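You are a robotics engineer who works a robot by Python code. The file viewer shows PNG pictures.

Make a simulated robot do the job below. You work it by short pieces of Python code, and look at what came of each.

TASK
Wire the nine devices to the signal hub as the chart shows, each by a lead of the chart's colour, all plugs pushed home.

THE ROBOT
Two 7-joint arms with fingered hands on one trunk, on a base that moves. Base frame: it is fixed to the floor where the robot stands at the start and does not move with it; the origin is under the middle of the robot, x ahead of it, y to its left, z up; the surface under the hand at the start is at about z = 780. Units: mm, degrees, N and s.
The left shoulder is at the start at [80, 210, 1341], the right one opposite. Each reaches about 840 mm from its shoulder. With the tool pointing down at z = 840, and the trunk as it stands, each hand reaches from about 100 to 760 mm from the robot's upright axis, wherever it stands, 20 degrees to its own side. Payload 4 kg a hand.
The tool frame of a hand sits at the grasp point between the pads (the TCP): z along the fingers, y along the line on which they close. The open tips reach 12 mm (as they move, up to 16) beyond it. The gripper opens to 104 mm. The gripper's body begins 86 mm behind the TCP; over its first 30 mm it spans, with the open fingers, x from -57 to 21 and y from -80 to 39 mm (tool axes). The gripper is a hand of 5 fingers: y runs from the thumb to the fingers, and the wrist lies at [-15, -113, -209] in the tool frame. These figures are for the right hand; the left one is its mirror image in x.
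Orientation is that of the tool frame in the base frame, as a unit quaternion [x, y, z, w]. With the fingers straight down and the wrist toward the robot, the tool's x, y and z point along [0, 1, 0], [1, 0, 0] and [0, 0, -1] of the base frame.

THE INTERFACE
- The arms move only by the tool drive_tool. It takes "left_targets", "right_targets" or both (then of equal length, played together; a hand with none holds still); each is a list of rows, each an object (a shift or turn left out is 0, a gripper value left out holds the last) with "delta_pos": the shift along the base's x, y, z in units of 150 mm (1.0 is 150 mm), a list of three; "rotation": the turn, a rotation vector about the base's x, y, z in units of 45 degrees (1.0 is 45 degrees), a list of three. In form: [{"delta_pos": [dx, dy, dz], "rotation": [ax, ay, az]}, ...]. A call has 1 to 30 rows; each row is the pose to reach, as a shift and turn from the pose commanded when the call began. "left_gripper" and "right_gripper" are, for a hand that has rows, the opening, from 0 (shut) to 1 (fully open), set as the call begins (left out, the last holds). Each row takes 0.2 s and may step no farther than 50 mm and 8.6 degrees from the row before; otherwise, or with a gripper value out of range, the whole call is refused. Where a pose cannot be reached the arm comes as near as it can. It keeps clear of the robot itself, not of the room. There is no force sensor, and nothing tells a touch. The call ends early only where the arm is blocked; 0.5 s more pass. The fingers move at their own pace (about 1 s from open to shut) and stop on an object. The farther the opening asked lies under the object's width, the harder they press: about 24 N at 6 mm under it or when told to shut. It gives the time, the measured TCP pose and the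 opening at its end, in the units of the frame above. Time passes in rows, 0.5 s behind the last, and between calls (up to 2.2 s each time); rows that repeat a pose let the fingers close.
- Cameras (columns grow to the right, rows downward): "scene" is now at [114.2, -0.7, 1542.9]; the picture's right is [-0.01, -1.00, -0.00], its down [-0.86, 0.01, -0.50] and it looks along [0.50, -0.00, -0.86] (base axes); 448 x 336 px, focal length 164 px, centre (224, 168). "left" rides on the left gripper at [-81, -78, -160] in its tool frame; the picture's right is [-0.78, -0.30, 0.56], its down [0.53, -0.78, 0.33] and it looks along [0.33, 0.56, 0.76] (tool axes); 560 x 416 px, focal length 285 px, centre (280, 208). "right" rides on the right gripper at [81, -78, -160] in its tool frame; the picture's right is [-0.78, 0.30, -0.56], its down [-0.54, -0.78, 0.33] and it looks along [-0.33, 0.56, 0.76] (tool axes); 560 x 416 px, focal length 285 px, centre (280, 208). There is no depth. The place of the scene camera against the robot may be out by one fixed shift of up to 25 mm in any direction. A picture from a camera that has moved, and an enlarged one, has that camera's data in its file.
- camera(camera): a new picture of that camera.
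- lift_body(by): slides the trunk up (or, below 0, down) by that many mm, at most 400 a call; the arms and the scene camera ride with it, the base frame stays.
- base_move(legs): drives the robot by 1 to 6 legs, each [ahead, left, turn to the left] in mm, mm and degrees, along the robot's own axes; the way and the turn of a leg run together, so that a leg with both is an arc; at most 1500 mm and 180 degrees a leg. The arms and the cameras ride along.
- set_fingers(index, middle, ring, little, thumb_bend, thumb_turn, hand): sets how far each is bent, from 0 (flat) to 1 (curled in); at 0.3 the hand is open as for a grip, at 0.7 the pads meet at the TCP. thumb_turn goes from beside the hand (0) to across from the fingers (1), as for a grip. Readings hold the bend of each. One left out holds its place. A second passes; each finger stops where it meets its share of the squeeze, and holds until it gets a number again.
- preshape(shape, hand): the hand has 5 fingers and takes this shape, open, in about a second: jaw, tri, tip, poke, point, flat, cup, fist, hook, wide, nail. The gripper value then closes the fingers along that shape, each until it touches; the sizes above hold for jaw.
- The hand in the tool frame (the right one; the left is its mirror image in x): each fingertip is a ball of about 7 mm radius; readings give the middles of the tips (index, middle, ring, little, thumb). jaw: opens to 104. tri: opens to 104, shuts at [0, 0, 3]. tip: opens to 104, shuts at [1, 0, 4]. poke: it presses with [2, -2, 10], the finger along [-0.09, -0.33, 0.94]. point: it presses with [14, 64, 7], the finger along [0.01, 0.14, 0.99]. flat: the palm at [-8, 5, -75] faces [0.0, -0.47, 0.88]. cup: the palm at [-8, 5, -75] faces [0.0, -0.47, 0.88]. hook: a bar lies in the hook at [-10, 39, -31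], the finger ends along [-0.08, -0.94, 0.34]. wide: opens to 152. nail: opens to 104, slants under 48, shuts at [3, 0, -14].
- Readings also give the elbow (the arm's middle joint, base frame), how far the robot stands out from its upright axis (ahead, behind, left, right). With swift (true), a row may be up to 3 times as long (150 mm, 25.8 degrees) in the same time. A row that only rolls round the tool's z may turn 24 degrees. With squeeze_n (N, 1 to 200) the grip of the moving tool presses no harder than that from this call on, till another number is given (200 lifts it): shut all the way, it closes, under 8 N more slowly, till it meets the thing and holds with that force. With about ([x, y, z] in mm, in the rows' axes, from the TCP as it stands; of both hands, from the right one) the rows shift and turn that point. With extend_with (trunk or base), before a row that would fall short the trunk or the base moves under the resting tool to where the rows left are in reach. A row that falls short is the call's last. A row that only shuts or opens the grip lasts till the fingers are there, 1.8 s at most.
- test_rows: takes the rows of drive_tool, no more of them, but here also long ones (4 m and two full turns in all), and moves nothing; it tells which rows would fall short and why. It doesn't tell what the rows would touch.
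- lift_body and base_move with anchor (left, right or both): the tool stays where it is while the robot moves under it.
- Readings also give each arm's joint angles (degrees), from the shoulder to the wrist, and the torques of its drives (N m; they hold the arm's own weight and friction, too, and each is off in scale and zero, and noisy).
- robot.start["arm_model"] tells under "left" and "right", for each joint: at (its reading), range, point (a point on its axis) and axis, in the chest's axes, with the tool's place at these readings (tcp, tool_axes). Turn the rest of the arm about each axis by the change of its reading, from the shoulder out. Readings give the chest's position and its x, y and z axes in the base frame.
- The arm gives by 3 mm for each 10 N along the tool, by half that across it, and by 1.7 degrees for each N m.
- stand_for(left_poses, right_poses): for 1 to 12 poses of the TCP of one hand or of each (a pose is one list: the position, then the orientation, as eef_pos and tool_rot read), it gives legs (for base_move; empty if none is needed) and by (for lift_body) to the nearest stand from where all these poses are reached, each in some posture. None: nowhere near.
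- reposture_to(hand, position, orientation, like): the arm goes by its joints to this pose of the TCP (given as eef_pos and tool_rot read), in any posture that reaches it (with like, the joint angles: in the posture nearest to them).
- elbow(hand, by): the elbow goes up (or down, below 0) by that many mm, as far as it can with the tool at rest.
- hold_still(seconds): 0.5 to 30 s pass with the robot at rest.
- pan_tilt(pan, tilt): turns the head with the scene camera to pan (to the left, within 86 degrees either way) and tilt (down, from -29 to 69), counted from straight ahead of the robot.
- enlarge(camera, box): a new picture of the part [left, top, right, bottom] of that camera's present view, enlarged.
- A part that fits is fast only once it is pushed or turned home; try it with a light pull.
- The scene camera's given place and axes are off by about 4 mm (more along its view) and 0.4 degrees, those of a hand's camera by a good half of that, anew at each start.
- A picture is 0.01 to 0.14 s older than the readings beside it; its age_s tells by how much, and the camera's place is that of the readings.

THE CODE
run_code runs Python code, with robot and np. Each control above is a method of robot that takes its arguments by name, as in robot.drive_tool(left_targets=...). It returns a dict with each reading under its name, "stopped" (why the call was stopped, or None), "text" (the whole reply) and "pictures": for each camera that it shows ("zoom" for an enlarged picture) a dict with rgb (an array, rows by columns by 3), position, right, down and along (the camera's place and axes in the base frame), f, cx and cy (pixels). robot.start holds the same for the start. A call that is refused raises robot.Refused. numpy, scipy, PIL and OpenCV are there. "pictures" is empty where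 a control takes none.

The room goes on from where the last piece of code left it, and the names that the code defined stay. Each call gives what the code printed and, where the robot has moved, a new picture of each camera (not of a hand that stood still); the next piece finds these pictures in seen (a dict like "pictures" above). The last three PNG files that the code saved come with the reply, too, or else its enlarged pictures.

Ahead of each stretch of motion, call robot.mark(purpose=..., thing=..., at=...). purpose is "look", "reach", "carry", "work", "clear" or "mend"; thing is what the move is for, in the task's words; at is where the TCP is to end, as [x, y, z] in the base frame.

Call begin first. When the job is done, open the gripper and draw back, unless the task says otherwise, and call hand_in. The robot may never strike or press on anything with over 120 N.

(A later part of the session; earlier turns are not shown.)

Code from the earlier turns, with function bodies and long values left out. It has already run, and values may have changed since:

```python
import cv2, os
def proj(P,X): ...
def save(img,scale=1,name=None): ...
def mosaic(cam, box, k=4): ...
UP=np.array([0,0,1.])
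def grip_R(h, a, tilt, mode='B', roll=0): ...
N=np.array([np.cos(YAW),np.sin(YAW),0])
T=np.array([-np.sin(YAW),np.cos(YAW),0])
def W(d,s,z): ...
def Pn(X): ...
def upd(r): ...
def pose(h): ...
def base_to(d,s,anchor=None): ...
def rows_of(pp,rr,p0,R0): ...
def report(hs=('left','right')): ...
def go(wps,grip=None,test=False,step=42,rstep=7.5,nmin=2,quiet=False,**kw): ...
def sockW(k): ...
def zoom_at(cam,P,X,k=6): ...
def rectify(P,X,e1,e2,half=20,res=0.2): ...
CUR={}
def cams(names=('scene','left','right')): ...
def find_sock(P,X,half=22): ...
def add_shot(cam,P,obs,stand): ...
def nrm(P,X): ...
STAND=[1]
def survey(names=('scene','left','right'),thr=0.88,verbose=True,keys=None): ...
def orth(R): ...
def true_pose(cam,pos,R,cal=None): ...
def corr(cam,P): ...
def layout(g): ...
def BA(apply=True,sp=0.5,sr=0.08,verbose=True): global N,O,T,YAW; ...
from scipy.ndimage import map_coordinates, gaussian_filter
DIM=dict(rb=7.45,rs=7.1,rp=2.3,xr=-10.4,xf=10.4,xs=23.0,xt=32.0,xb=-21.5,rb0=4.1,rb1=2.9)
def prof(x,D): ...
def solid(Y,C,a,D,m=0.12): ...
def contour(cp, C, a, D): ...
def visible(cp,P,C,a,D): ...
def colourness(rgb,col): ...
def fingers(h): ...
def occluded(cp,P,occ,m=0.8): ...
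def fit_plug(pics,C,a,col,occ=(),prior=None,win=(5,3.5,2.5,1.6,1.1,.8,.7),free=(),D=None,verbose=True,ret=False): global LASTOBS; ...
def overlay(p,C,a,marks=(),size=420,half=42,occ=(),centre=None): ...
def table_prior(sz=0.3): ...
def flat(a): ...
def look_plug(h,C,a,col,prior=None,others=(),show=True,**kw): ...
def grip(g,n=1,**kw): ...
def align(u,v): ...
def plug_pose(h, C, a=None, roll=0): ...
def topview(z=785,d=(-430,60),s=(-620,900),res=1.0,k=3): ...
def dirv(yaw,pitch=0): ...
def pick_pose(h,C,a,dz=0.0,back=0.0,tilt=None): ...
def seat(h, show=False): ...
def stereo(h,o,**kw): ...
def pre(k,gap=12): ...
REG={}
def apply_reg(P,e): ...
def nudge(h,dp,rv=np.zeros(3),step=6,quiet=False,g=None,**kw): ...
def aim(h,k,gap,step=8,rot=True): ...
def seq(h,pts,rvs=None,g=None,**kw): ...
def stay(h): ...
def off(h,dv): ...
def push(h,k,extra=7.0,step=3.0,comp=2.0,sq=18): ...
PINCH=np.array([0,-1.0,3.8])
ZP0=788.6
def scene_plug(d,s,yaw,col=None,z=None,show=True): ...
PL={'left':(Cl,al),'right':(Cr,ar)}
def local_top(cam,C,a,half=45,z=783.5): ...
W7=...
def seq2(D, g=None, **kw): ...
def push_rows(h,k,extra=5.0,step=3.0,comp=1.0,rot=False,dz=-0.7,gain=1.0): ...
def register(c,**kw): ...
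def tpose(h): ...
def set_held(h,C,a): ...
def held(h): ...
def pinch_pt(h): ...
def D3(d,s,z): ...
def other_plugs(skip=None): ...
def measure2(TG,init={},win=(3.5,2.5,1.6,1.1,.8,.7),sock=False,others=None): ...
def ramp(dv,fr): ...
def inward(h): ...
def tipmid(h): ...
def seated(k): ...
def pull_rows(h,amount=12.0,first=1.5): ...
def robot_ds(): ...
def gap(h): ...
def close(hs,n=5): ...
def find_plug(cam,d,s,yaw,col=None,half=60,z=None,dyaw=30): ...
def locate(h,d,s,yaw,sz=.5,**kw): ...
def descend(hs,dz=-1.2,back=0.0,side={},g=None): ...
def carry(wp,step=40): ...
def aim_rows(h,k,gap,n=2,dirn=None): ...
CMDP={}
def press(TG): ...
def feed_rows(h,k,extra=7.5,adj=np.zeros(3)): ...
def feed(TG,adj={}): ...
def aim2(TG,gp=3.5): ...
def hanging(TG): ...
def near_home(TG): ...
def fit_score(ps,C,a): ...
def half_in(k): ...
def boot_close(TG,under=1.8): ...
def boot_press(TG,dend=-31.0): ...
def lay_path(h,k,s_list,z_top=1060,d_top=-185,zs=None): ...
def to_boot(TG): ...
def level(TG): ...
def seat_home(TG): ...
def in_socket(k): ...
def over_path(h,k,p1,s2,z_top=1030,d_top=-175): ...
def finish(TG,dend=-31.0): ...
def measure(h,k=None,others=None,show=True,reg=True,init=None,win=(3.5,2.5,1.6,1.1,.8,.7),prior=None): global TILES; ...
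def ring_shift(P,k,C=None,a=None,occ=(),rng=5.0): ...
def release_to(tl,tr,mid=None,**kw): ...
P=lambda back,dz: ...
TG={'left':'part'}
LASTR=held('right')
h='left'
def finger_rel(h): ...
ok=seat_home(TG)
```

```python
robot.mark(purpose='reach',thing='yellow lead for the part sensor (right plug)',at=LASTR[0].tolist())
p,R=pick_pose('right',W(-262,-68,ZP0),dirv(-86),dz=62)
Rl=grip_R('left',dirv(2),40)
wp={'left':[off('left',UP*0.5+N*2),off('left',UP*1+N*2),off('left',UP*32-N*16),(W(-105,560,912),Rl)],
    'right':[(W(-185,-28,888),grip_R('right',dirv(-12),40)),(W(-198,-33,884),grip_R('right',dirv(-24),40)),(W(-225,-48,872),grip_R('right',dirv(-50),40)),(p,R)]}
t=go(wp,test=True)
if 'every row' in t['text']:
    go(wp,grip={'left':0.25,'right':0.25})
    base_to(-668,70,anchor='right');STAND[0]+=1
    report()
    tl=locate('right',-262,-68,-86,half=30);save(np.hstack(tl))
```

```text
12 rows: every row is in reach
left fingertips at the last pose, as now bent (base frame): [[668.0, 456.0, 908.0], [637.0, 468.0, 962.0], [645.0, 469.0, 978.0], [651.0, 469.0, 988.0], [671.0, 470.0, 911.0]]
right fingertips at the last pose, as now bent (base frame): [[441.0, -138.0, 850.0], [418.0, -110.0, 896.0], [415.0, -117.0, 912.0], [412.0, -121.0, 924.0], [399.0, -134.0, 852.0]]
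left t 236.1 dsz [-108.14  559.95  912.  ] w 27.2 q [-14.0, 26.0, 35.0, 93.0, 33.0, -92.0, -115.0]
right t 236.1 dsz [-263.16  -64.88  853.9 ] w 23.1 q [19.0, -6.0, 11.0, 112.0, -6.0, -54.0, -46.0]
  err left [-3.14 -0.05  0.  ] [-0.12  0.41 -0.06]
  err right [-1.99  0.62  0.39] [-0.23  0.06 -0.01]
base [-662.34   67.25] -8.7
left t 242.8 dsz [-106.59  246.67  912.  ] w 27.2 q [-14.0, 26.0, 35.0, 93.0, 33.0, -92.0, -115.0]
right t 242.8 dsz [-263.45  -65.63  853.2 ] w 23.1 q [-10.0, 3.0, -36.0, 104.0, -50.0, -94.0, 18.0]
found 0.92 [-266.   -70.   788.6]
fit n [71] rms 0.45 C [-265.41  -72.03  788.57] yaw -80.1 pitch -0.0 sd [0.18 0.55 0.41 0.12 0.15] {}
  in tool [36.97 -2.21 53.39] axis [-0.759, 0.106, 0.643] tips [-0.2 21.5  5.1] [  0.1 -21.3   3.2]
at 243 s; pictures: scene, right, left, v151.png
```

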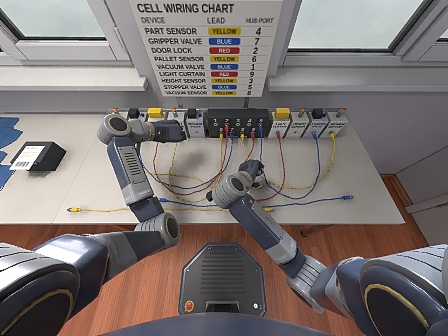

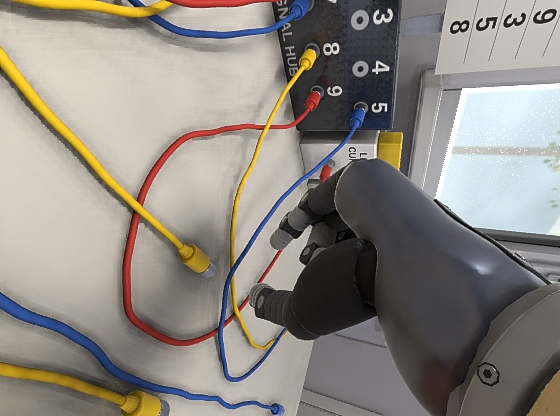

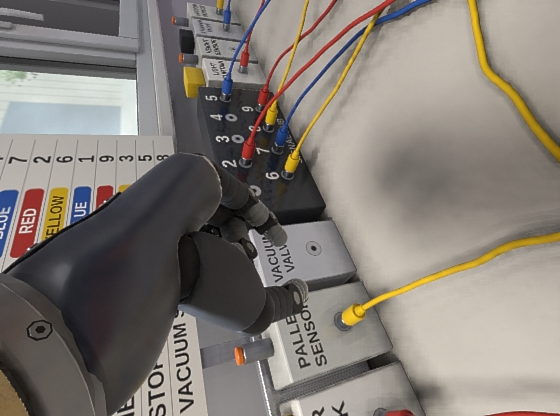

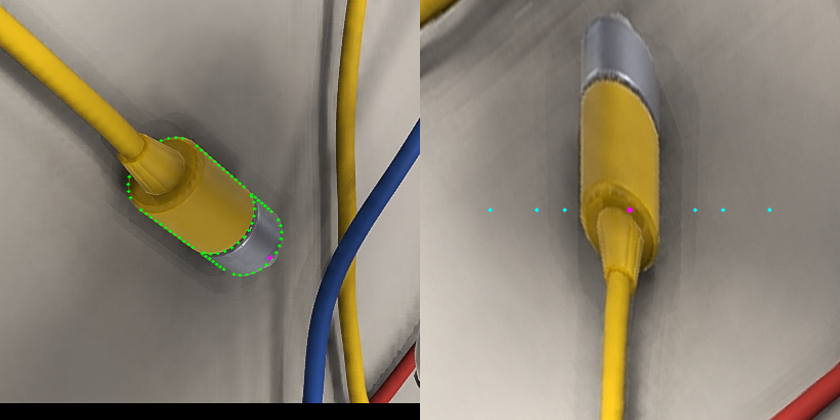

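```python
tiles=descend(['right'],back=1.0,dz=-0.8)
e=Pn(pinch_pt('right'))-Pn(PL['right'][0])
if abs(e[0])<4 and abs(e[1])<4:
    tiles+=close(['right'],n=4)
save(np.hstack(tiles))
```

```text
right t 243.8 dsz [-263.35  -67.63  792.  ] w 23.1 q [-8.0, -5.0, -33.0, 98.0, -53.0, -77.0, 21.0]
  err right [1.66 0.84 1.32] [-0.06  0.11 -0.05]
fit n [64] rms 0.50 C [-264.31  -71.86  789.28] yaw -78.6 pitch -0.5 sd [0.5  1.07 0.48 0.21 0.21] {}
  in tool [-1.31 -1.66  4.66] axis [-0.76, 0.027, 0.649] tips [-0.2 21.5  5.1] [  0.1 -21.3   3.2]
  pinch - plug [ 0.38  1.65 -0.19]  vs earlier [1.48 1.82 0.52]
right t 245.5 dsz [-264.34  -67.78  792.4 ] w 7.5 q [-8.0, -5.0, -33.0, 98.0, -53.0, -77.0, 21.0]
fit n [40] rms 0.31 C [-265.37  -68.51  788.73] yaw -75.9 pitch -2.8 sd [0.61 1.22 0.56 0.33 0.29] {}
  in tool [ 1.95 -1.14  3.16] axis [-0.73, 0.075, 0.68] tips [ 2.3 10.4  5.2] [  0.5 -14.    2.8]
  gap 24.4
at 246 s; pictures: scene, right, v152.png
```

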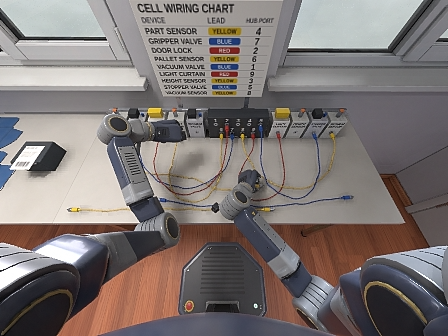

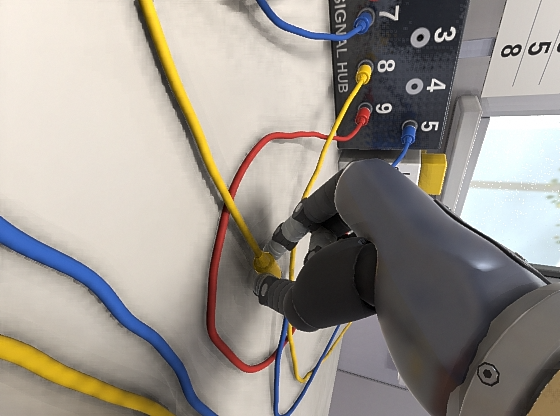

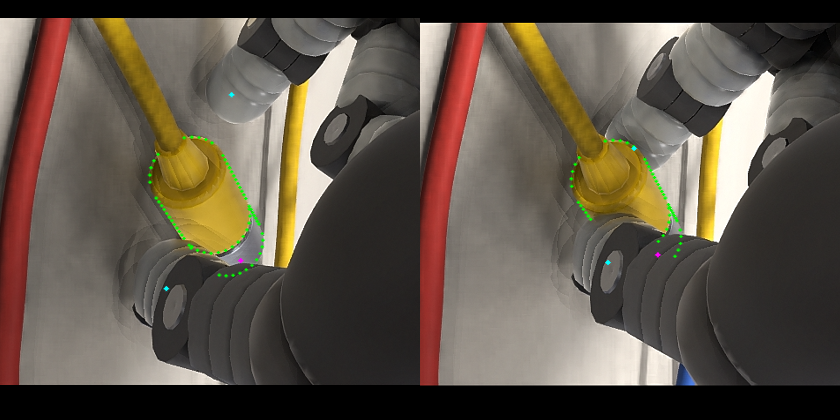

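```python
C,a=held('right')
wp=[plug_pose('right',C+UP*22+N*8,dirv(-74,4)),plug_pose('right',W(-185,-62,865),dirv(-38,12)),plug_pose('right',W(-100,-53,888),dirv(-8,8)),plug_pose('right',pre(4,13))]
robot.mark(purpose='carry',thing='yellow lead to hub port 4',at=wp[-1][0].tolist())
r=carry({'right':wp},step=38)
TG={'right':4};h='right'
measure2(TG,win=W7);finger_rel(h)
```

```text
12 rows: every row is in reach
right fingertips at the last pose, as now bent (base frame): [[639.0, -140.0, 875.0], [606.0, -147.0, 928.0], [614.0, -152.0, 944.0], [618.0, -154.0, 955.0], [634.0, -164.0, 878.0]]
right t 248.4 dsz [-45.28 -50.41 880.5 ] w 8.0 q [5.0, 28.0, -5.0, 78.0, 39.0, -69.0, -101.0]
  err right [ 1.15 -1.22 -0.24] [-0.02  0.27 -0.07]
gaps 40.7 24.299999999999997
  right 4 ring [0.06 0.06] 1.00 score 57/[32, 36] yaw -10.6 pitch 4.1 in tool [ 1.71 -0.02  6.93] TIP [-10.31  -7.46   0.42] body [-41.69  -1.61  -1.85] pinch [-42.45  -2.52   1.65]
right finger mid: along -1.9 up 3.1 left -1.9 gap 24.3 in-hand tilt 35.3
at 249 s; pictures: scene, right, v153.png
```

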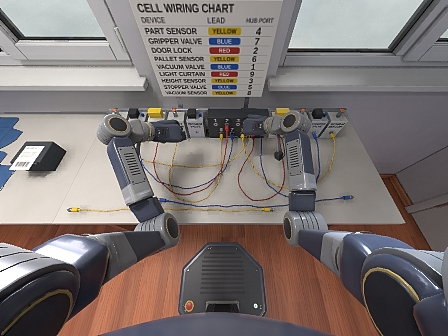

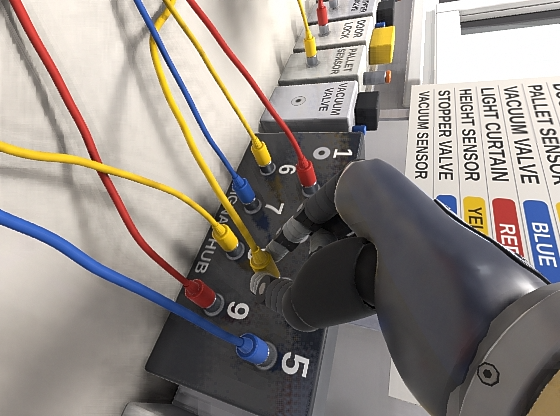

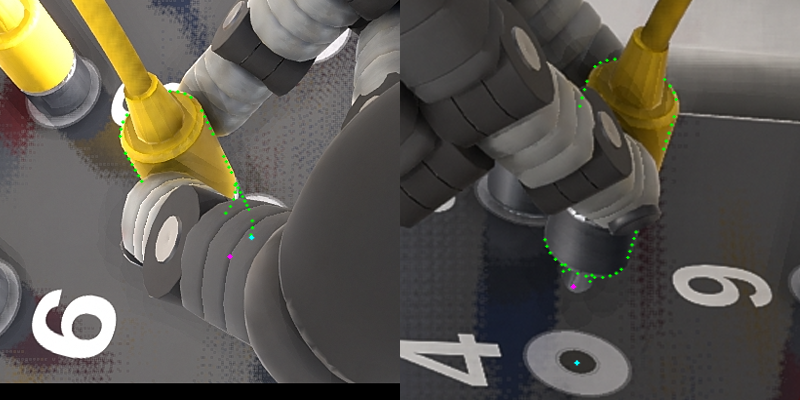

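```python
def feed(TG,adj={},extra=7.5):
    seq2({h:feed_rows2(h,k,extra,adj.get(h,np.zeros(3))) for h,k in TG.items()})
    measure2(TG,init={h:(sockW(k)-N*27.5-UP*1.2,dirv(0,2)) for h,k in TG.items()},win=W7)
    ok=True
    for h,k in TG.items():
        C,a=held(h);e=Pn(C+a*32)-Pn(sockW(k));ok&=(e[0]>3.7 and abs(e[1])<2.5 and abs(e[2])<1.5);finger_rel(h)
    return ok
def feed_rows2(h,k,extra,adj):
    C,a=held(h);tip=C+a*(DIM['xt']-2.4)+N*2.4;e=sockW(k)-tip+adj;gp=e@N;lat=e-N*gp;depth=gp+5.5+extra
    st=(a-N*(a@N))*29*0.8+inward(h)*(-1.0)+UP*(-0.4)
    xs=[gp+0.5,gp+3,gp+6]+([gp+9.5] if extra>6 else [])+[depth]
    if gp>4.5: xs=[gp*.5]+xs
    pts=([lat] if np.linalg.norm(lat)>0.8 else [])+[lat+N*x+st*np.clip((x-gp-2.5)/(depth-gp-4.5),0,1) for x in xs]
    CMDP[h]=pinch_pt(h)+pts[-1]
    return pts,None
robot.mark(purpose='work',thing='yellow plug into hub port 4',at=(sockW(4)-N*27).tolist())
ok=aim2(TG,gp=2.8);print(ok);finger_rel(h)
```

```text
right t 249.6 asked [7.36 1.08 2.06] moved [4.86 1.95 1.8 ] tq [1.0, 18.02, 1.21, 6.16, 0.82, 0.31, 0.02] [0.8, 9.7, 5.4] [1.2, -13.1, 3.3]
  right 4 ring [0.04 0.32] 0.92 score 71/[32, 53] yaw 0.5 pitch 7.5 in tool [-1.11 -2.22  9.09] TIP [-2.43  0.72  3.98] body [-34.15   0.43  -0.22] pinch [-38.23   1.21   3.44]
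False
right finger mid: along -4.0 up 2.9 left -0.3 gap 22.8 in-hand tilt 27.7
at 250 s; pictures: scene, right, v154.png
```

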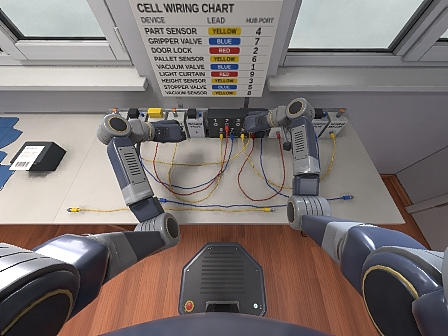

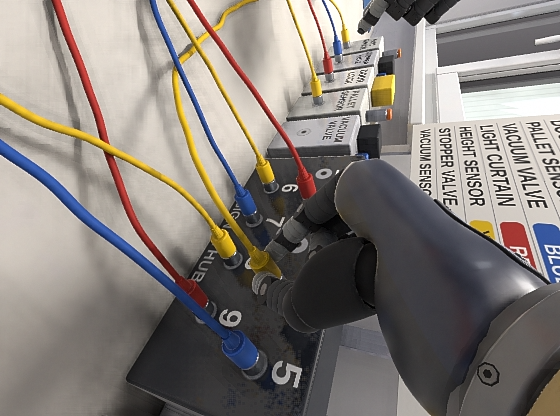

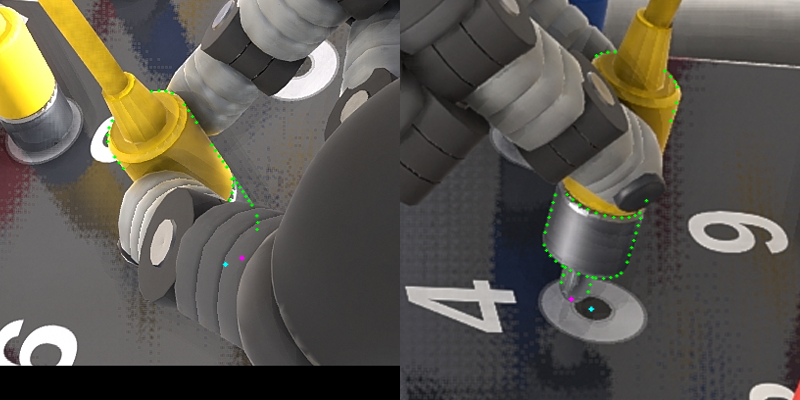

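```python
ok=feed(TG,adj={'right':UP*-0.5},extra=5.0);print('fed',ok)
```

```text
right t 254.2 asked [12.91 -1.49 -1.52] moved [13.05  0.65 -0.4 ] tq [0.01, 17.2, 1.33, 6.6, 0.79, 0.38, 0.1] [2.0, 5.2, 4.5] [0.1, -7.4, 3.4]
  right 4 ring [0.08 0.05] 1.00 score 21/[6, 22] yaw 23.2 pitch 28.2 in tool [ 8.86 -2.24 13.3 ] TIP [-0.64 11.57  5.79] body [-26.55   0.47  -9.35] pinch [-25.     1.87   3.53]
right finger mid: along 6.3 up 9.6 left 0.4 gap 12.6 in-hand tilt 6.0
fed False
at 254 s; pictures: scene, right, v155.png
```

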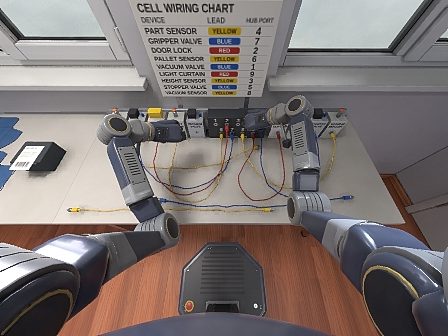

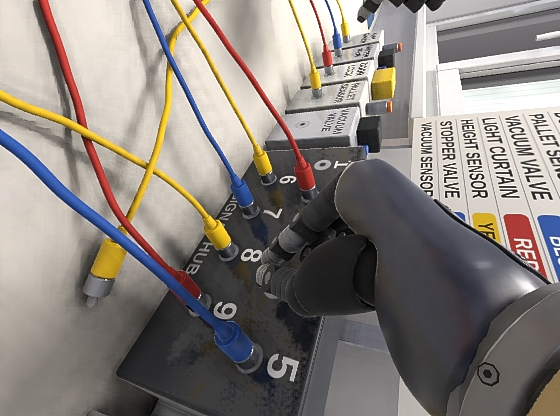

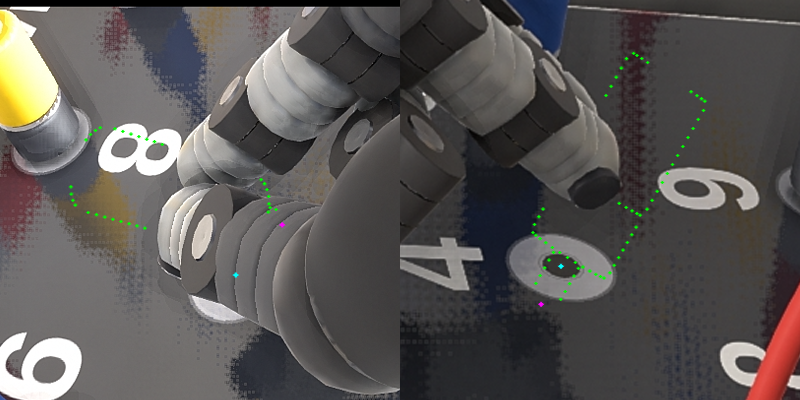

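```python
for c in ['left','right','scene']: register(c,verbose=False)
cams(['right','left','scene'])
P=apply_reg(corr('right',dict(CUR['right'])),REG['right'])
v=P['along']+P['right']*(108-P['cx'])/P['f']+P['down']*(256-P['cy'])/P['f']
G=P['position']+v*(ZP0-P['position'][2])/v[2];print(Pn(G))
zs=[zoom_at(c,CUR[c],G,k_) for c,k_ in(('right',2.5),('left',4),('scene',5))]
for z in zs: save(z,1.7)
```

```text
[-65.96 -82.77 788.6 ]
at 254 s; pictures: v156.png, v157.png, v158.png
```

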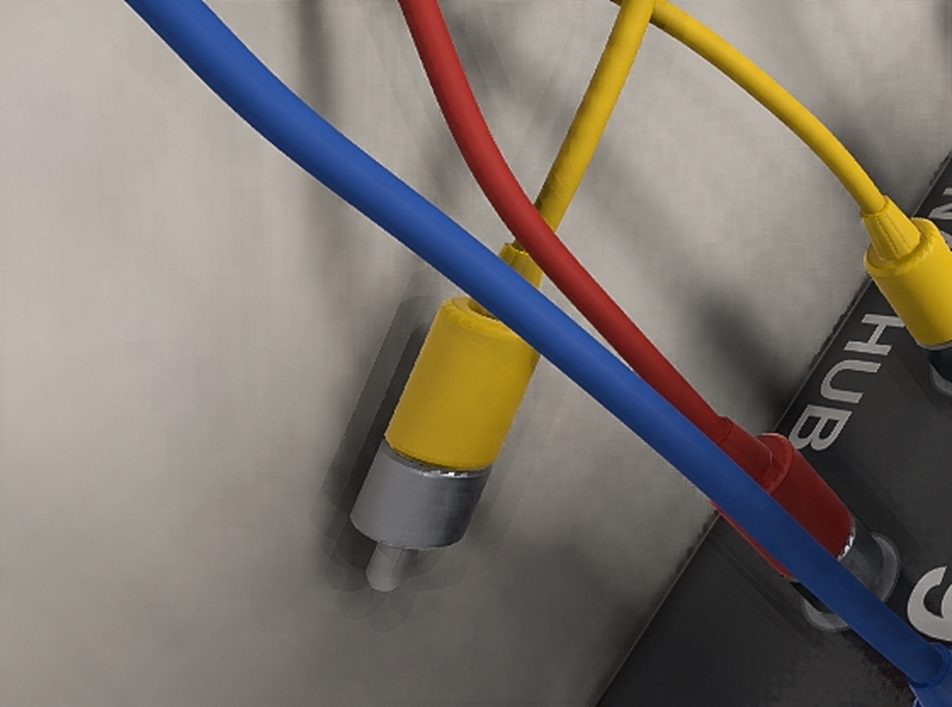

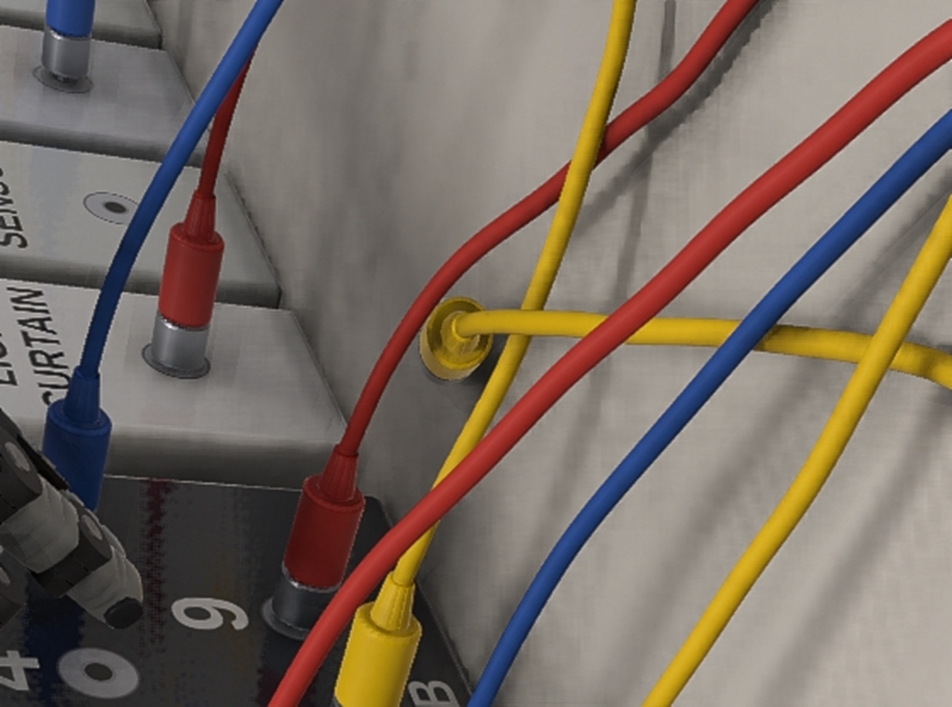

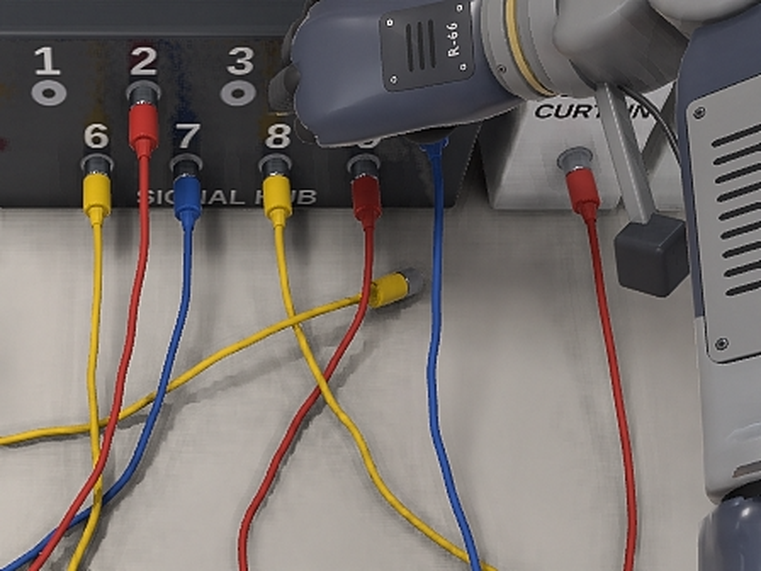

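```python
VW={'right':mosaic('right',[0,0,280,416],2),'left':mosaic('left',[200,0,560,260],3),'scene':mosaic('scene',[170,120,330,220],6)}
VW={c:apply_reg(corr(c,p),REG[c]) for c,p in VW.items()}
def trace(views,col,axis,vals,lo,hi,zr=(782,880),top=2,sig=1.2):
    cis={c:cv2.GaussianBlur(colourness(p['rgb'],col).astype(np.float32),(0,0),sig) for c,p in views.items()};out={}
    for v in vals:
        A,Z=np.meshgrid(np.arange(lo,hi,.5),np.arange(*zr,.5));A=A.ravel();Z=Z.ravel()
        X=W(0,0,0)+(A[:,None]*N+v*T if axis=='s' else v*N+A[:,None]*T)+Z[:,None]*UP
        sc=[]
        for c,p in views.items():
            uv=proj(p,X)-.5;sc.append(map_coordinates(cis[c],[uv[:,1],uv[:,0]],order=1,cval=0.3))
        sc=np.array(sc);s=np.clip(sc,0,1).sum(0);res=[]
        for _ in range(top):
            i=s.argmax();m=(np.hypot(A-A[i],Z-Z[i])<4)&(s>s[i]-.15);res.append((round(A[m].mean(),1),round(Z[m].mean(),1),np.round(sc[:,i],1).tolist()));s[np.hypot(A-A[i],Z-Z[i])<9]=-1
        print(col,axis,v,res);out[v]=res
    return out
o=trace(VW,'yellow','s',[-55,-15,0,15,30,45],-190,-60,(782,830))
o=trace(VW,'red','d',[-70,-100,-130,-160],-110,110,top=2)
o=trace(VW,'blue','d',[-70,-100,-130,-160],-140,110,top=2)
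ps=[apply_reg(corr(c,zoom_at(c,CUR[c],G,k_)),REG[c]) for c,k_ in(('right',4),('left',5),('scene',6))]
C,a=fit_plug(ps,W(-68,-85,795),dirv(-72,-18),'yellow',win=(5,3.5,2.5,1.6,1.1,.8,.7));save(np.hstack([overlay(p,C,a) for p in ps]))
```

```text
yellow s -55 [(np.float64(-150.0), np.float64(793.1), [1.0, 1.0, 1.0]), (np.float64(-87.6), np.float64(807.5), [1.0, 1.0, 1.0])]
yellow s -15 [(np.float64(-108.2), np.float64(810.6), [1.0, 1.0, 1.0]), (np.float64(-101.3), np.float64(801.4), [1.0, 0.10000000149011612, 1.0])]
yellow s 0 [(np.float64(-116.1), np.float64(809.6), [1.0, 1.0, 1.0]), (np.float64(-124.5), np.float64(820.1), [1.0, 1.0, 0.800000011920929])]
yellow s 15 [(np.float64(-122.6), np.float64(805.1), [1.0, 1.0, 1.0]), (np.float64(-136.7), np.float64(827.6), [0.0, 1.0, 1.0])]
yellow s 30 [(np.float64(-131.8), np.float64(801.2), [1.0, 1.0, 1.0]), (np.float64(-124.8), np.float64(793.4), [0.8999999761581421, 0.0, 0.800000011920929])]
yellow s 45 [(np.float64(-137.2), np.float64(792.6), [0.8999999761581421, 0.8999999761581421, 0.699999988079071]), (np.float64(-121.6), np.float64(782.2), [1.0, 1.0, 0.0])]
red d -70 [(np.float64(-72.1), np.float64(814.4), [1.0, 1.0, 1.0]), (np.float64(50.4), np.float64(870.8), [0.30000001192092896, 1.0, 1.0])]
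red d -100 [(np.float64(51.4), np.float64(859.5), [1.0, 1.0, 1.0]), (np.float64(-63.5), np.float64(804.0), [1.0, 1.0, 1.0])]
red d -130 [(np.float64(56.9), np.float64(844.5), [1.0, 1.0, 1.0]), (np.float64(-45.7), np.float64(791.7), [0.8999999761581421, 0.8999999761581421, 0.4000000059604645])]
red d -160 [(np.float64(-25.9), np.float64(786.8), [1.0, 1.0, 1.0]), (np.float64(63.5), np.float64(828.4), [1.0, 1.0, 1.0])]
blue d -70 [(np.float64(-99.6), np.float64(869.2), [1.0, 1.0, 1.0]), (np.float64(26.0), np.float64(817.3), [1.0, 1.0, 1.0])]
blue d -100 [(np.float64(-97.2), np.float64(858.9), [1.0, 1.0, 1.0]), (np.float64(29.9), np.float64(810.7), [1.0, 1.0, 1.0])]
blue d -130 [(np.float64(-95.8), np.float64(845.8), [1.0, 1.0, 1.0]), (np.float64(38.4), np.float64(803.5), [1.0, 1.0, 1.0])]
blue d -160 [(np.float64(48.5), np.float64(795.6), [1.0, 1.0, 1.0]), (np.float64(-28.8), np.float64(864.0), [1.0, 1.0, 0.0])]
fit n [48, 62, 65] rms 0.70 C [-68.37 -85.4  795.66] yaw -64.9 pitch -21.1 sd [0.09 0.07 0.09 0.11 0.14] {}
at 254 s; pictures: v159.png
```

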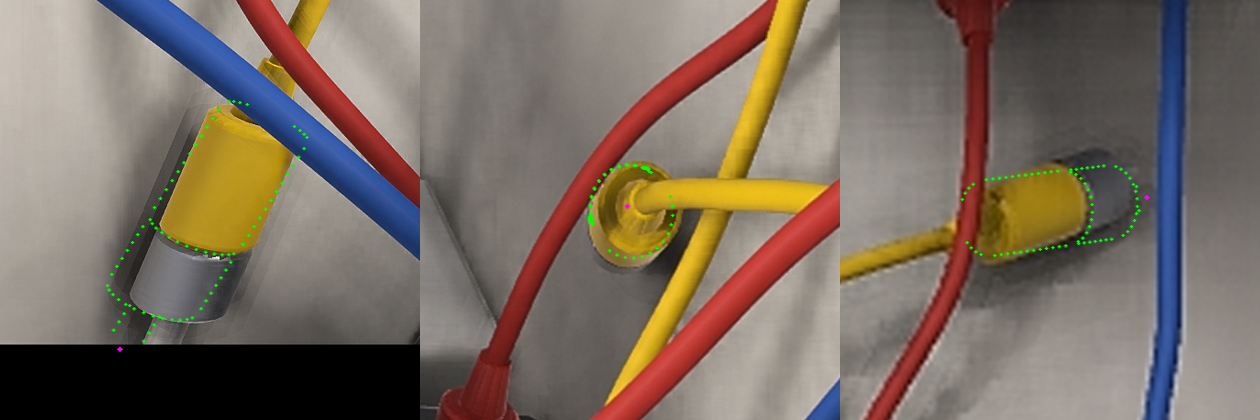

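```python
CP=W(-107.7,-14,810.5);Rc=grip_R('right',dirv(-63),16)
def at_pinch(X,R): return (np.array(X)-R@PINCH,R)
wp=[at_pinch(W(-62,-47,888),grip_R('right',dirv(0),34)),at_pinch(W(-104,-22,882),grip_R('right',dirv(-42),22)),at_pinch(CP+UP*32,Rc),at_pinch(CP+UP*6,Rc),at_pinch(CP-UP*1.2,Rc)]
robot.mark(purpose='mend',thing='fallen yellow plug: take its cord',at=CP.tolist())
t=go({'right':wp},test=True)
if 'every row' in t['text']:
    go({'right':wp},grip={'right':0.2},step=34)
    for c in ['left','right','scene']: register(c,verbose=False)
    cams(['right','left','scene'])
    VW={c:apply_reg(corr(c,zoom_at(c,CUR[c],CP,k_)),REG[c]) for c,k_ in(('right',3),('left',4),('scene',6))}
    o=trace({c:VW[c] for c in('right','left')},'yellow','s',[-28,-14,0,10],-135,-85,(795,825),top=1)
    print(Pn(pinch_pt('right')),gap('right'))
    save(np.hstack([VW['right']['rgb'],VW['left']['rgb']]),1.3)
```

```text
11 rows: every row is in reach
right fingertips at the last pose, as now bent (base frame): [[586.0, -104.0, 807.0], [576.0, -103.0, 859.0], [578.0, -117.0, 871.0], [579.0, -126.0, 881.0], [575.0, -109.0, 809.0]]
right t 257.2 dsz [-107.66  -14.31  812.2 ] w 21.5 q [-14.0, 20.0, -6.0, 83.0, -7.0, -64.0, -12.0]
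  err right [-0.38 -1.7  -0.75] [-0.12 -0.1  -0.25]
yellow s -28 [(np.float64(-100.4), np.float64(810.1), [1.0, 1.0])]
yellow s -14 [(np.float64(-108.9), np.float64(812.0), [1.0, 1.0])]
yellow s 0 [(np.float64(-115.9), np.float64(810.8), [1.0, 1.0])]
yellow s 10 [(np.float64(-119.3), np.float64(803.9), [1.0, 1.0])]
[-108.55  -16.63  807.31] 35.2
at 257 s; pictures: scene, right, v160.png
```

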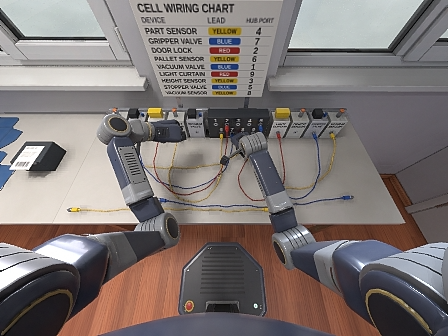

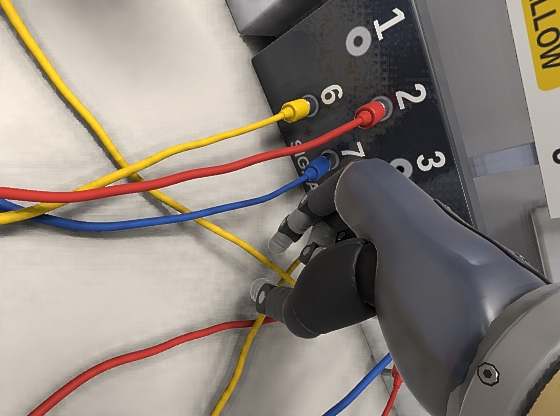

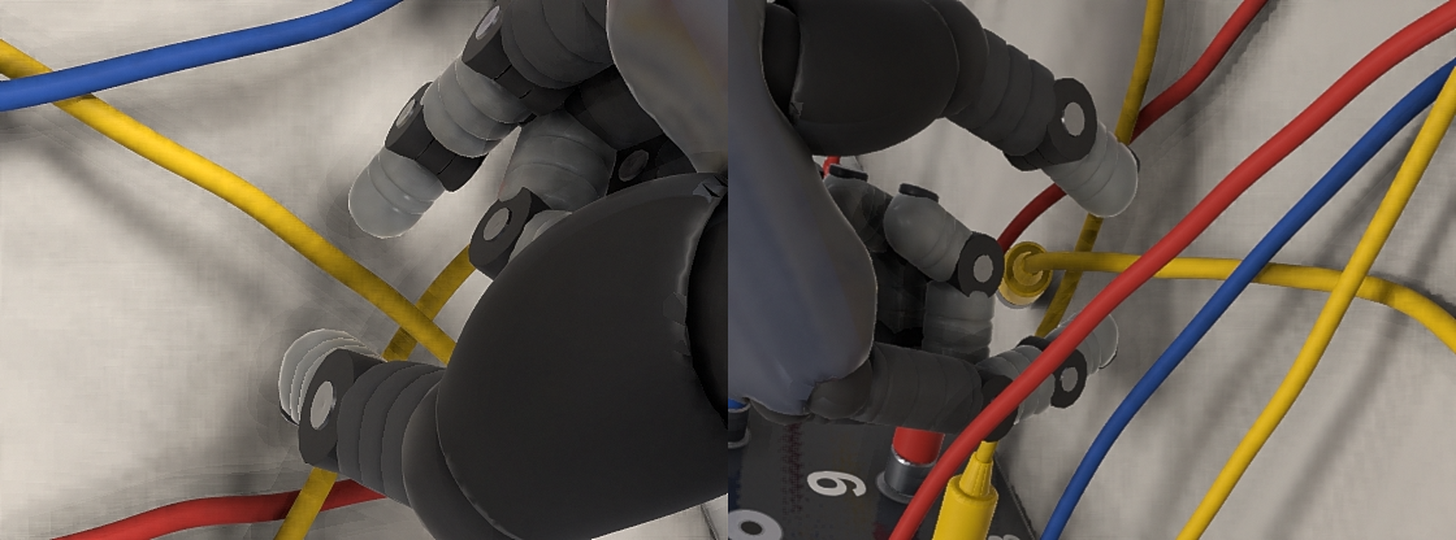

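```python
dv=D3(0.8,1.0,2.4)
seq2({'right':([dv,dv,dv],None)},g=0,squeeze_n=10);print(gap('right'))
if gap('right')>13.5:
    wp=[at_pinch(W(-128,-1,810),grip_R('right',dirv(-60),17)),at_pinch(W(-152,10,813),grip_R('right',dirv(-56),20)),at_pinch(W(-178,18,842),grip_R('right',dirv(-58),28)),at_pinch(W(-200,20,866),grip_R('right',dirv(-62),34))]
    robot.mark(purpose='mend',thing='fallen yellow plug: draw it out by its cord',at=wp[-1][0].tolist())
    carry({'right':wp},step=22)
    cams(['left','scene','right'])
    save(np.hstack([cv2.resize(zoom_at('scene',CUR['scene'],W(-160,-30,820),4)['rgb'],(746,560)),cv2.resize(zoom_at('left',CUR['left'],W(-160,-30,820),2.2)['rgb'],(754,560))]))
```

```text
right t 258.3 asked [0.8 1.  2.4] moved [0.26 1.66 1.5 ] tq [0.51, 14.05, 0.31, 6.87, -0.11, 0.66, 0.02] [1.3, 7.9, 4.6] [0.3, -8.6, 3.2]
16.5
4 rows: every row is in reach
right fingertips at the last pose, as now bent (base frame): [[503.0, -56.0, 865.0], [486.0, -40.0, 913.0], [486.0, -50.0, 929.0], [487.0, -55.0, 941.0], [488.0, -62.0, 866.0]]
right t 260.2 dsz [-199.97   21.72  869.6 ] w 0.0 q [-26.0, 11.0, -16.0, 101.0, -34.0, -80.0, 0.0]
  err right [ 0.14 -0.62  0.45] [-0.18 -0.08 -0.09]
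gaps 40.7 12.1
at 260 s; pictures: scene, right, v161.png
```

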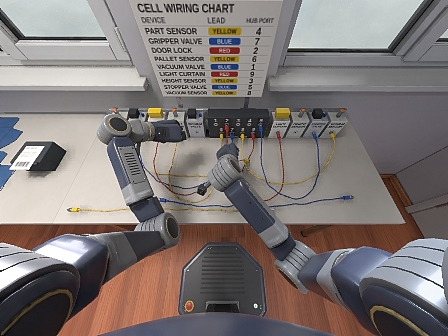

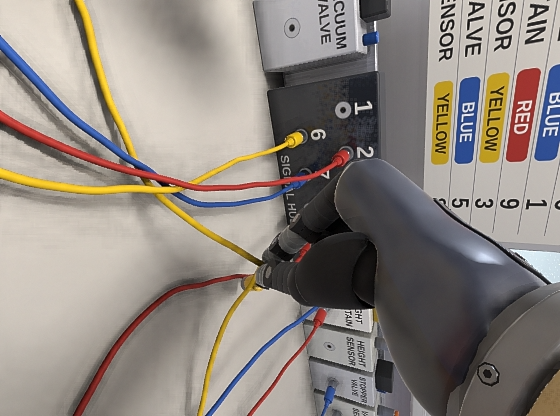

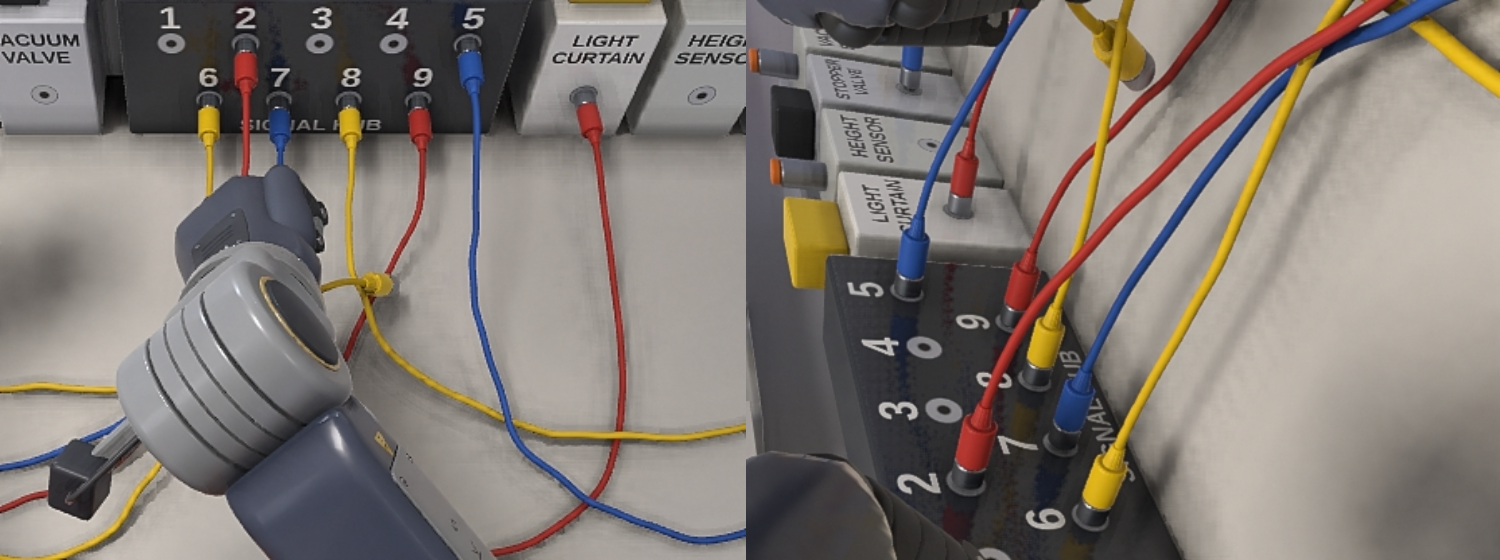

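```python
for c in ['left','right','scene']: register(c,verbose=False)
def views(G,ks=(('right',3),('left',4),('scene',6))):
    cams([c for c,_ in ks]);return {c:apply_reg(corr(c,zoom_at(c,CUR[c],G,k_)),REG[c]) for c,k_ in ks}
VW=views(W(-160,-50,805),(('right',2),('left',3),('scene',5)))
o=trace(VW,'yellow','d',[-130,-150,-170,-190,-210,-230],-140,-20,(782,850),top=2)
o=trace(VW,'red','d',[-130,-150,-170,-190,-210,-230],-70,30,(782,810),top=1)
o=trace(VW,'blue','d',[-130,-150,-170,-190,-210,-230],-150,-70,(782,860),top=1)
for c in VW: save(VW[c],1.6)
```

```text
yellow d -130 [(np.float64(-22.0), np.float64(796.9), [1.0, 0.0, 0.8999999761581421]), (np.float64(-64.5), np.float64(803.1), [0.8999999761581421, 1.0, 0.0])]
yellow d -150 [(np.float64(-37.2), np.float64(812.4), [1.0, 1.0, 1.0]), (np.float64(-43.8), np.float64(805.7), [1.0, 1.0, 0.8999999761581421])]
yellow d -170 [(np.float64(-25.3), np.float64(824.7), [1.0, 1.0, 1.0]), (np.float64(-25.6), np.float64(843.7), [0.0, 1.0, 1.0])]
yellow d -190 [(np.float64(-30.1), np.float64(821.1), [1.0, 0.30000001192092896, 0.8999999761581421]), (np.float64(-37.9), np.float64(814.5), [0.8999999761581421, 0.30000001192092896, 0.30000001192092896])]
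yellow d -210 [(np.float64(-45.5), np.float64(814.8), [1.0, 0.30000001192092896, 1.0]), (np.float64(-38.2), np.float64(820.7), [0.8999999761581421, 0.30000001192092896, 0.6000000238418579])]
yellow d -230 [(np.float64(-79.5), np.float64(806.0), [1.0, 0.30000001192092896, 1.0]), (np.float64(-88.8), np.float64(800.8), [1.0, 0.30000001192092896, 0.8999999761581421])]
red d -130 [(np.float64(-47.5), np.float64(798.5), [0.4000000059604645, 1.0, 0.8999999761581421])]
red d -150 [(np.float64(-34.8), np.float64(793.0), [1.0, 1.0, 0.800000011920929])]
red d -170 [(np.float64(-25.0), np.float64(790.2), [1.0, 1.0, 0.8999999761581421])]
red d -190 [(np.float64(-16.3), np.float64(788.4), [1.0, 0.30000001192092896, 0.8999999761581421])]
red d -210 [(np.float64(1.7), np.float64(807.8), [1.0, 0.30000001192092896, 0.0])]
red d -230 [(np.float64(-2.7), np.float64(784.2), [1.0, 0.30000001192092896, 0.0])]
blue d -130 [(np.float64(-96.0), np.float64(846.8), [1.0, 1.0, 1.0])]
blue d -150 [(np.float64(-93.3), np.float64(838.2), [1.0, 0.30000001192092896, 0.8999999761581421])]
blue d -170 [(np.float64(-93.8), np.float64(829.6), [1.0, 0.30000001192092896, 1.0])]
blue d -190 [(np.float64(-97.4), np.float64(821.3), [1.0, 0.30000001192092896, 1.0])]
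blue d -210 [(np.float64(-102.3), np.float64(813.7), [1.0, 0.30000001192092896, 1.0])]
blue d -230 [(np.float64(-107.0), np.float64(811.5), [0.30000001192092896, 0.30000001192092896, 1.0])]
at 260 s; pictures: v162.png, v163.png, v164.png
```

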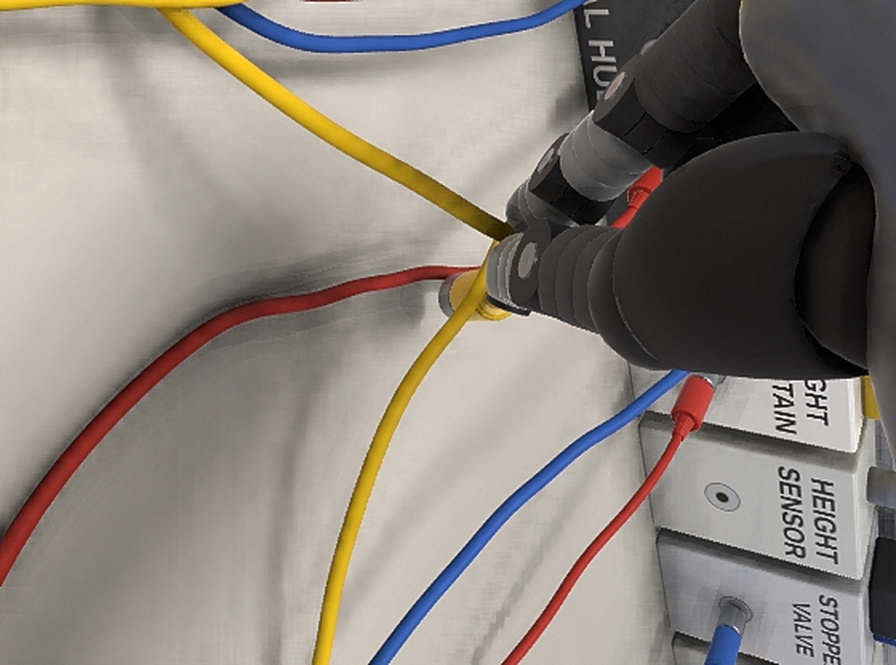

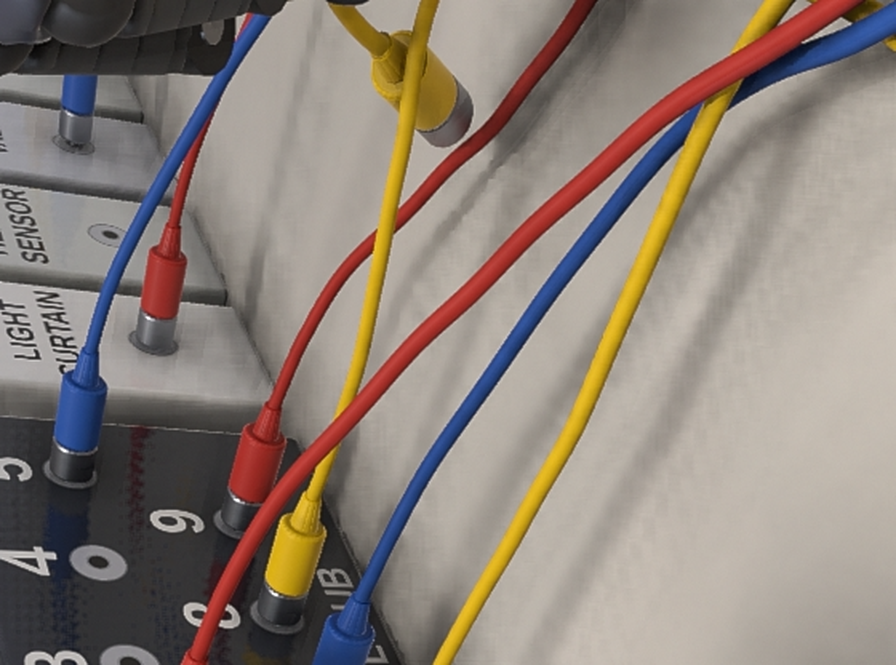

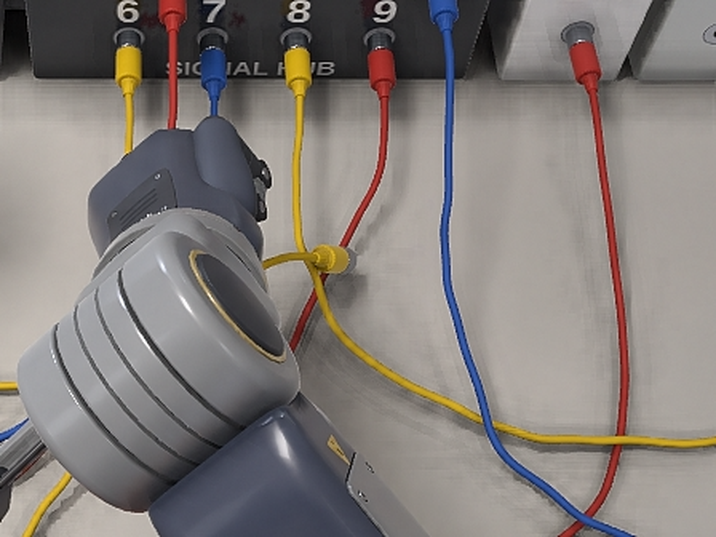

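```python
wp=[at_pinch(W(-208,12,848),grip_R('right',dirv(-64),32)),at_pinch(W(-213,6,826),grip_R('right',dirv(-68),30)),at_pinch(W(-213,8,808),grip_R('right',dirv(-70),30))]
robot.mark(purpose='mend',thing='yellow plug: lay it down clear of the other leads',at=wp[-1][0].tolist())
carry({'right':wp},step=16)
VW=views(W(-185,-50,795),(('right',2),('left',3),('scene',5)))
for c in VW: save(VW[c],1.6)
```

```text
2 rows: every row is in reach
right fingertips at the last pose, as now bent (base frame): [[488.0, -67.0, 806.0], [475.0, -45.0, 866.0], [475.0, -57.0, 880.0], [476.0, -64.0, 891.0], [476.0, -70.0, 807.0]]
right t 261.8 dsz [-211.46   10.08  811.9 ] w 0.0 q [-26.0, 7.0, -16.0, 95.0, -36.0, -75.0, 13.0]
  err right [ 1.25 -0.05  0.61] [0.07 0.18 0.22]
gaps 40.7 12.1
Traceback (most recent call last):
  File "code128", line 5, in <module>
    for c in VW: save(VW[c],1.6)
                 ~~~~^^^^^^^^^^^
  File "code3", line 26, in save
    im=Image.fromarray(np.ascontiguousarray(img).astype(np.uint8))
                       ~~~~~~~~~~~~~~~~~~~~~~~~~~~~~~~~^^^^^^^^^^
TypeError: int() argument must be a string, a bytes-like object or a real number, not 'NoneType'
at 262 s; pictures: scene, right, v165.png
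```

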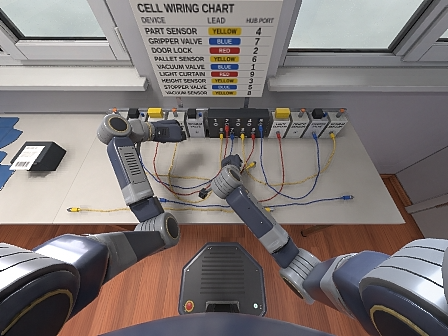

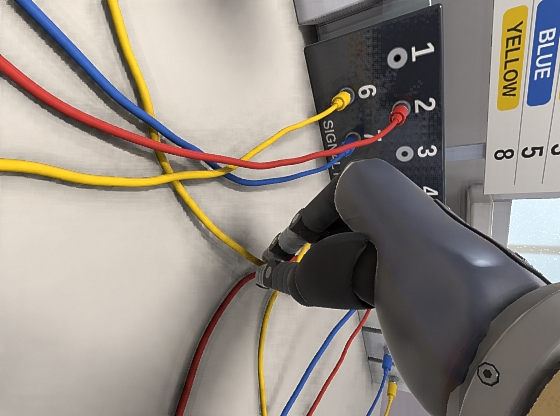

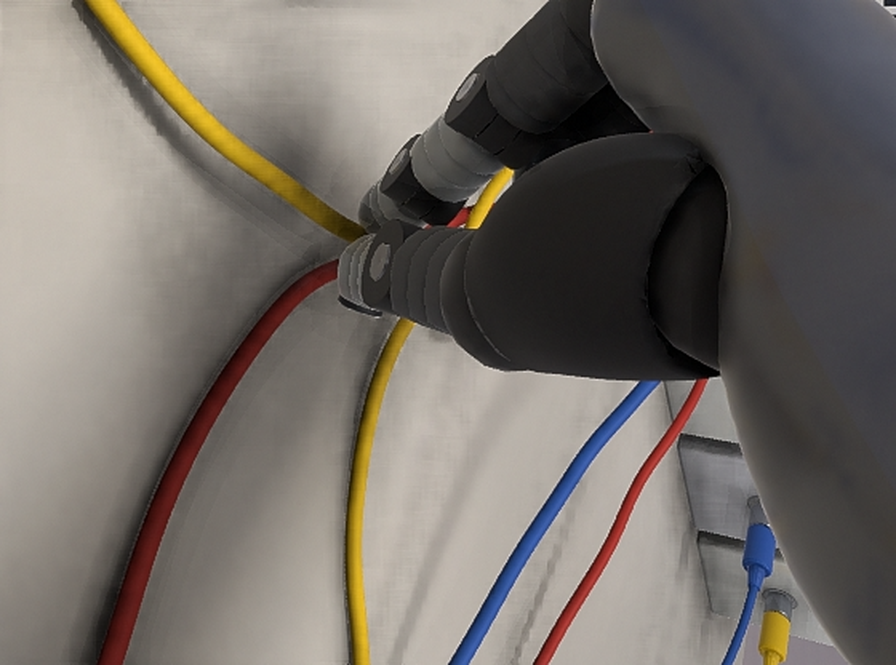

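```python
cams(['scene','left'])
z=zoom_at('scene',CUR['scene'],W(-170,-60,795),6);save(z,2)
save(CUR['left'],1.6)
Cs,as_=find_plug('scene',-170,-65,-70,half=30)
p=apply_reg(corr('scene',z),REG['scene']);C,a=fit_plug([p],Cs,as_,'yellow',prior=lambda C,a:[(C[2]+a[2]*22-788.5)/0.7]);save(overlay(p,C,a))
```

```text
found 1.0 [-160.   -61.   788.6]
fit n [75] rms 0.37 C [-161.51  -60.61  792.72] yaw -49.3 pitch -11.1 sd [0.64 0.33 1.13 0.37 0.78] {}
at 262 s; pictures: v166.png, v167.png, v168.png
```

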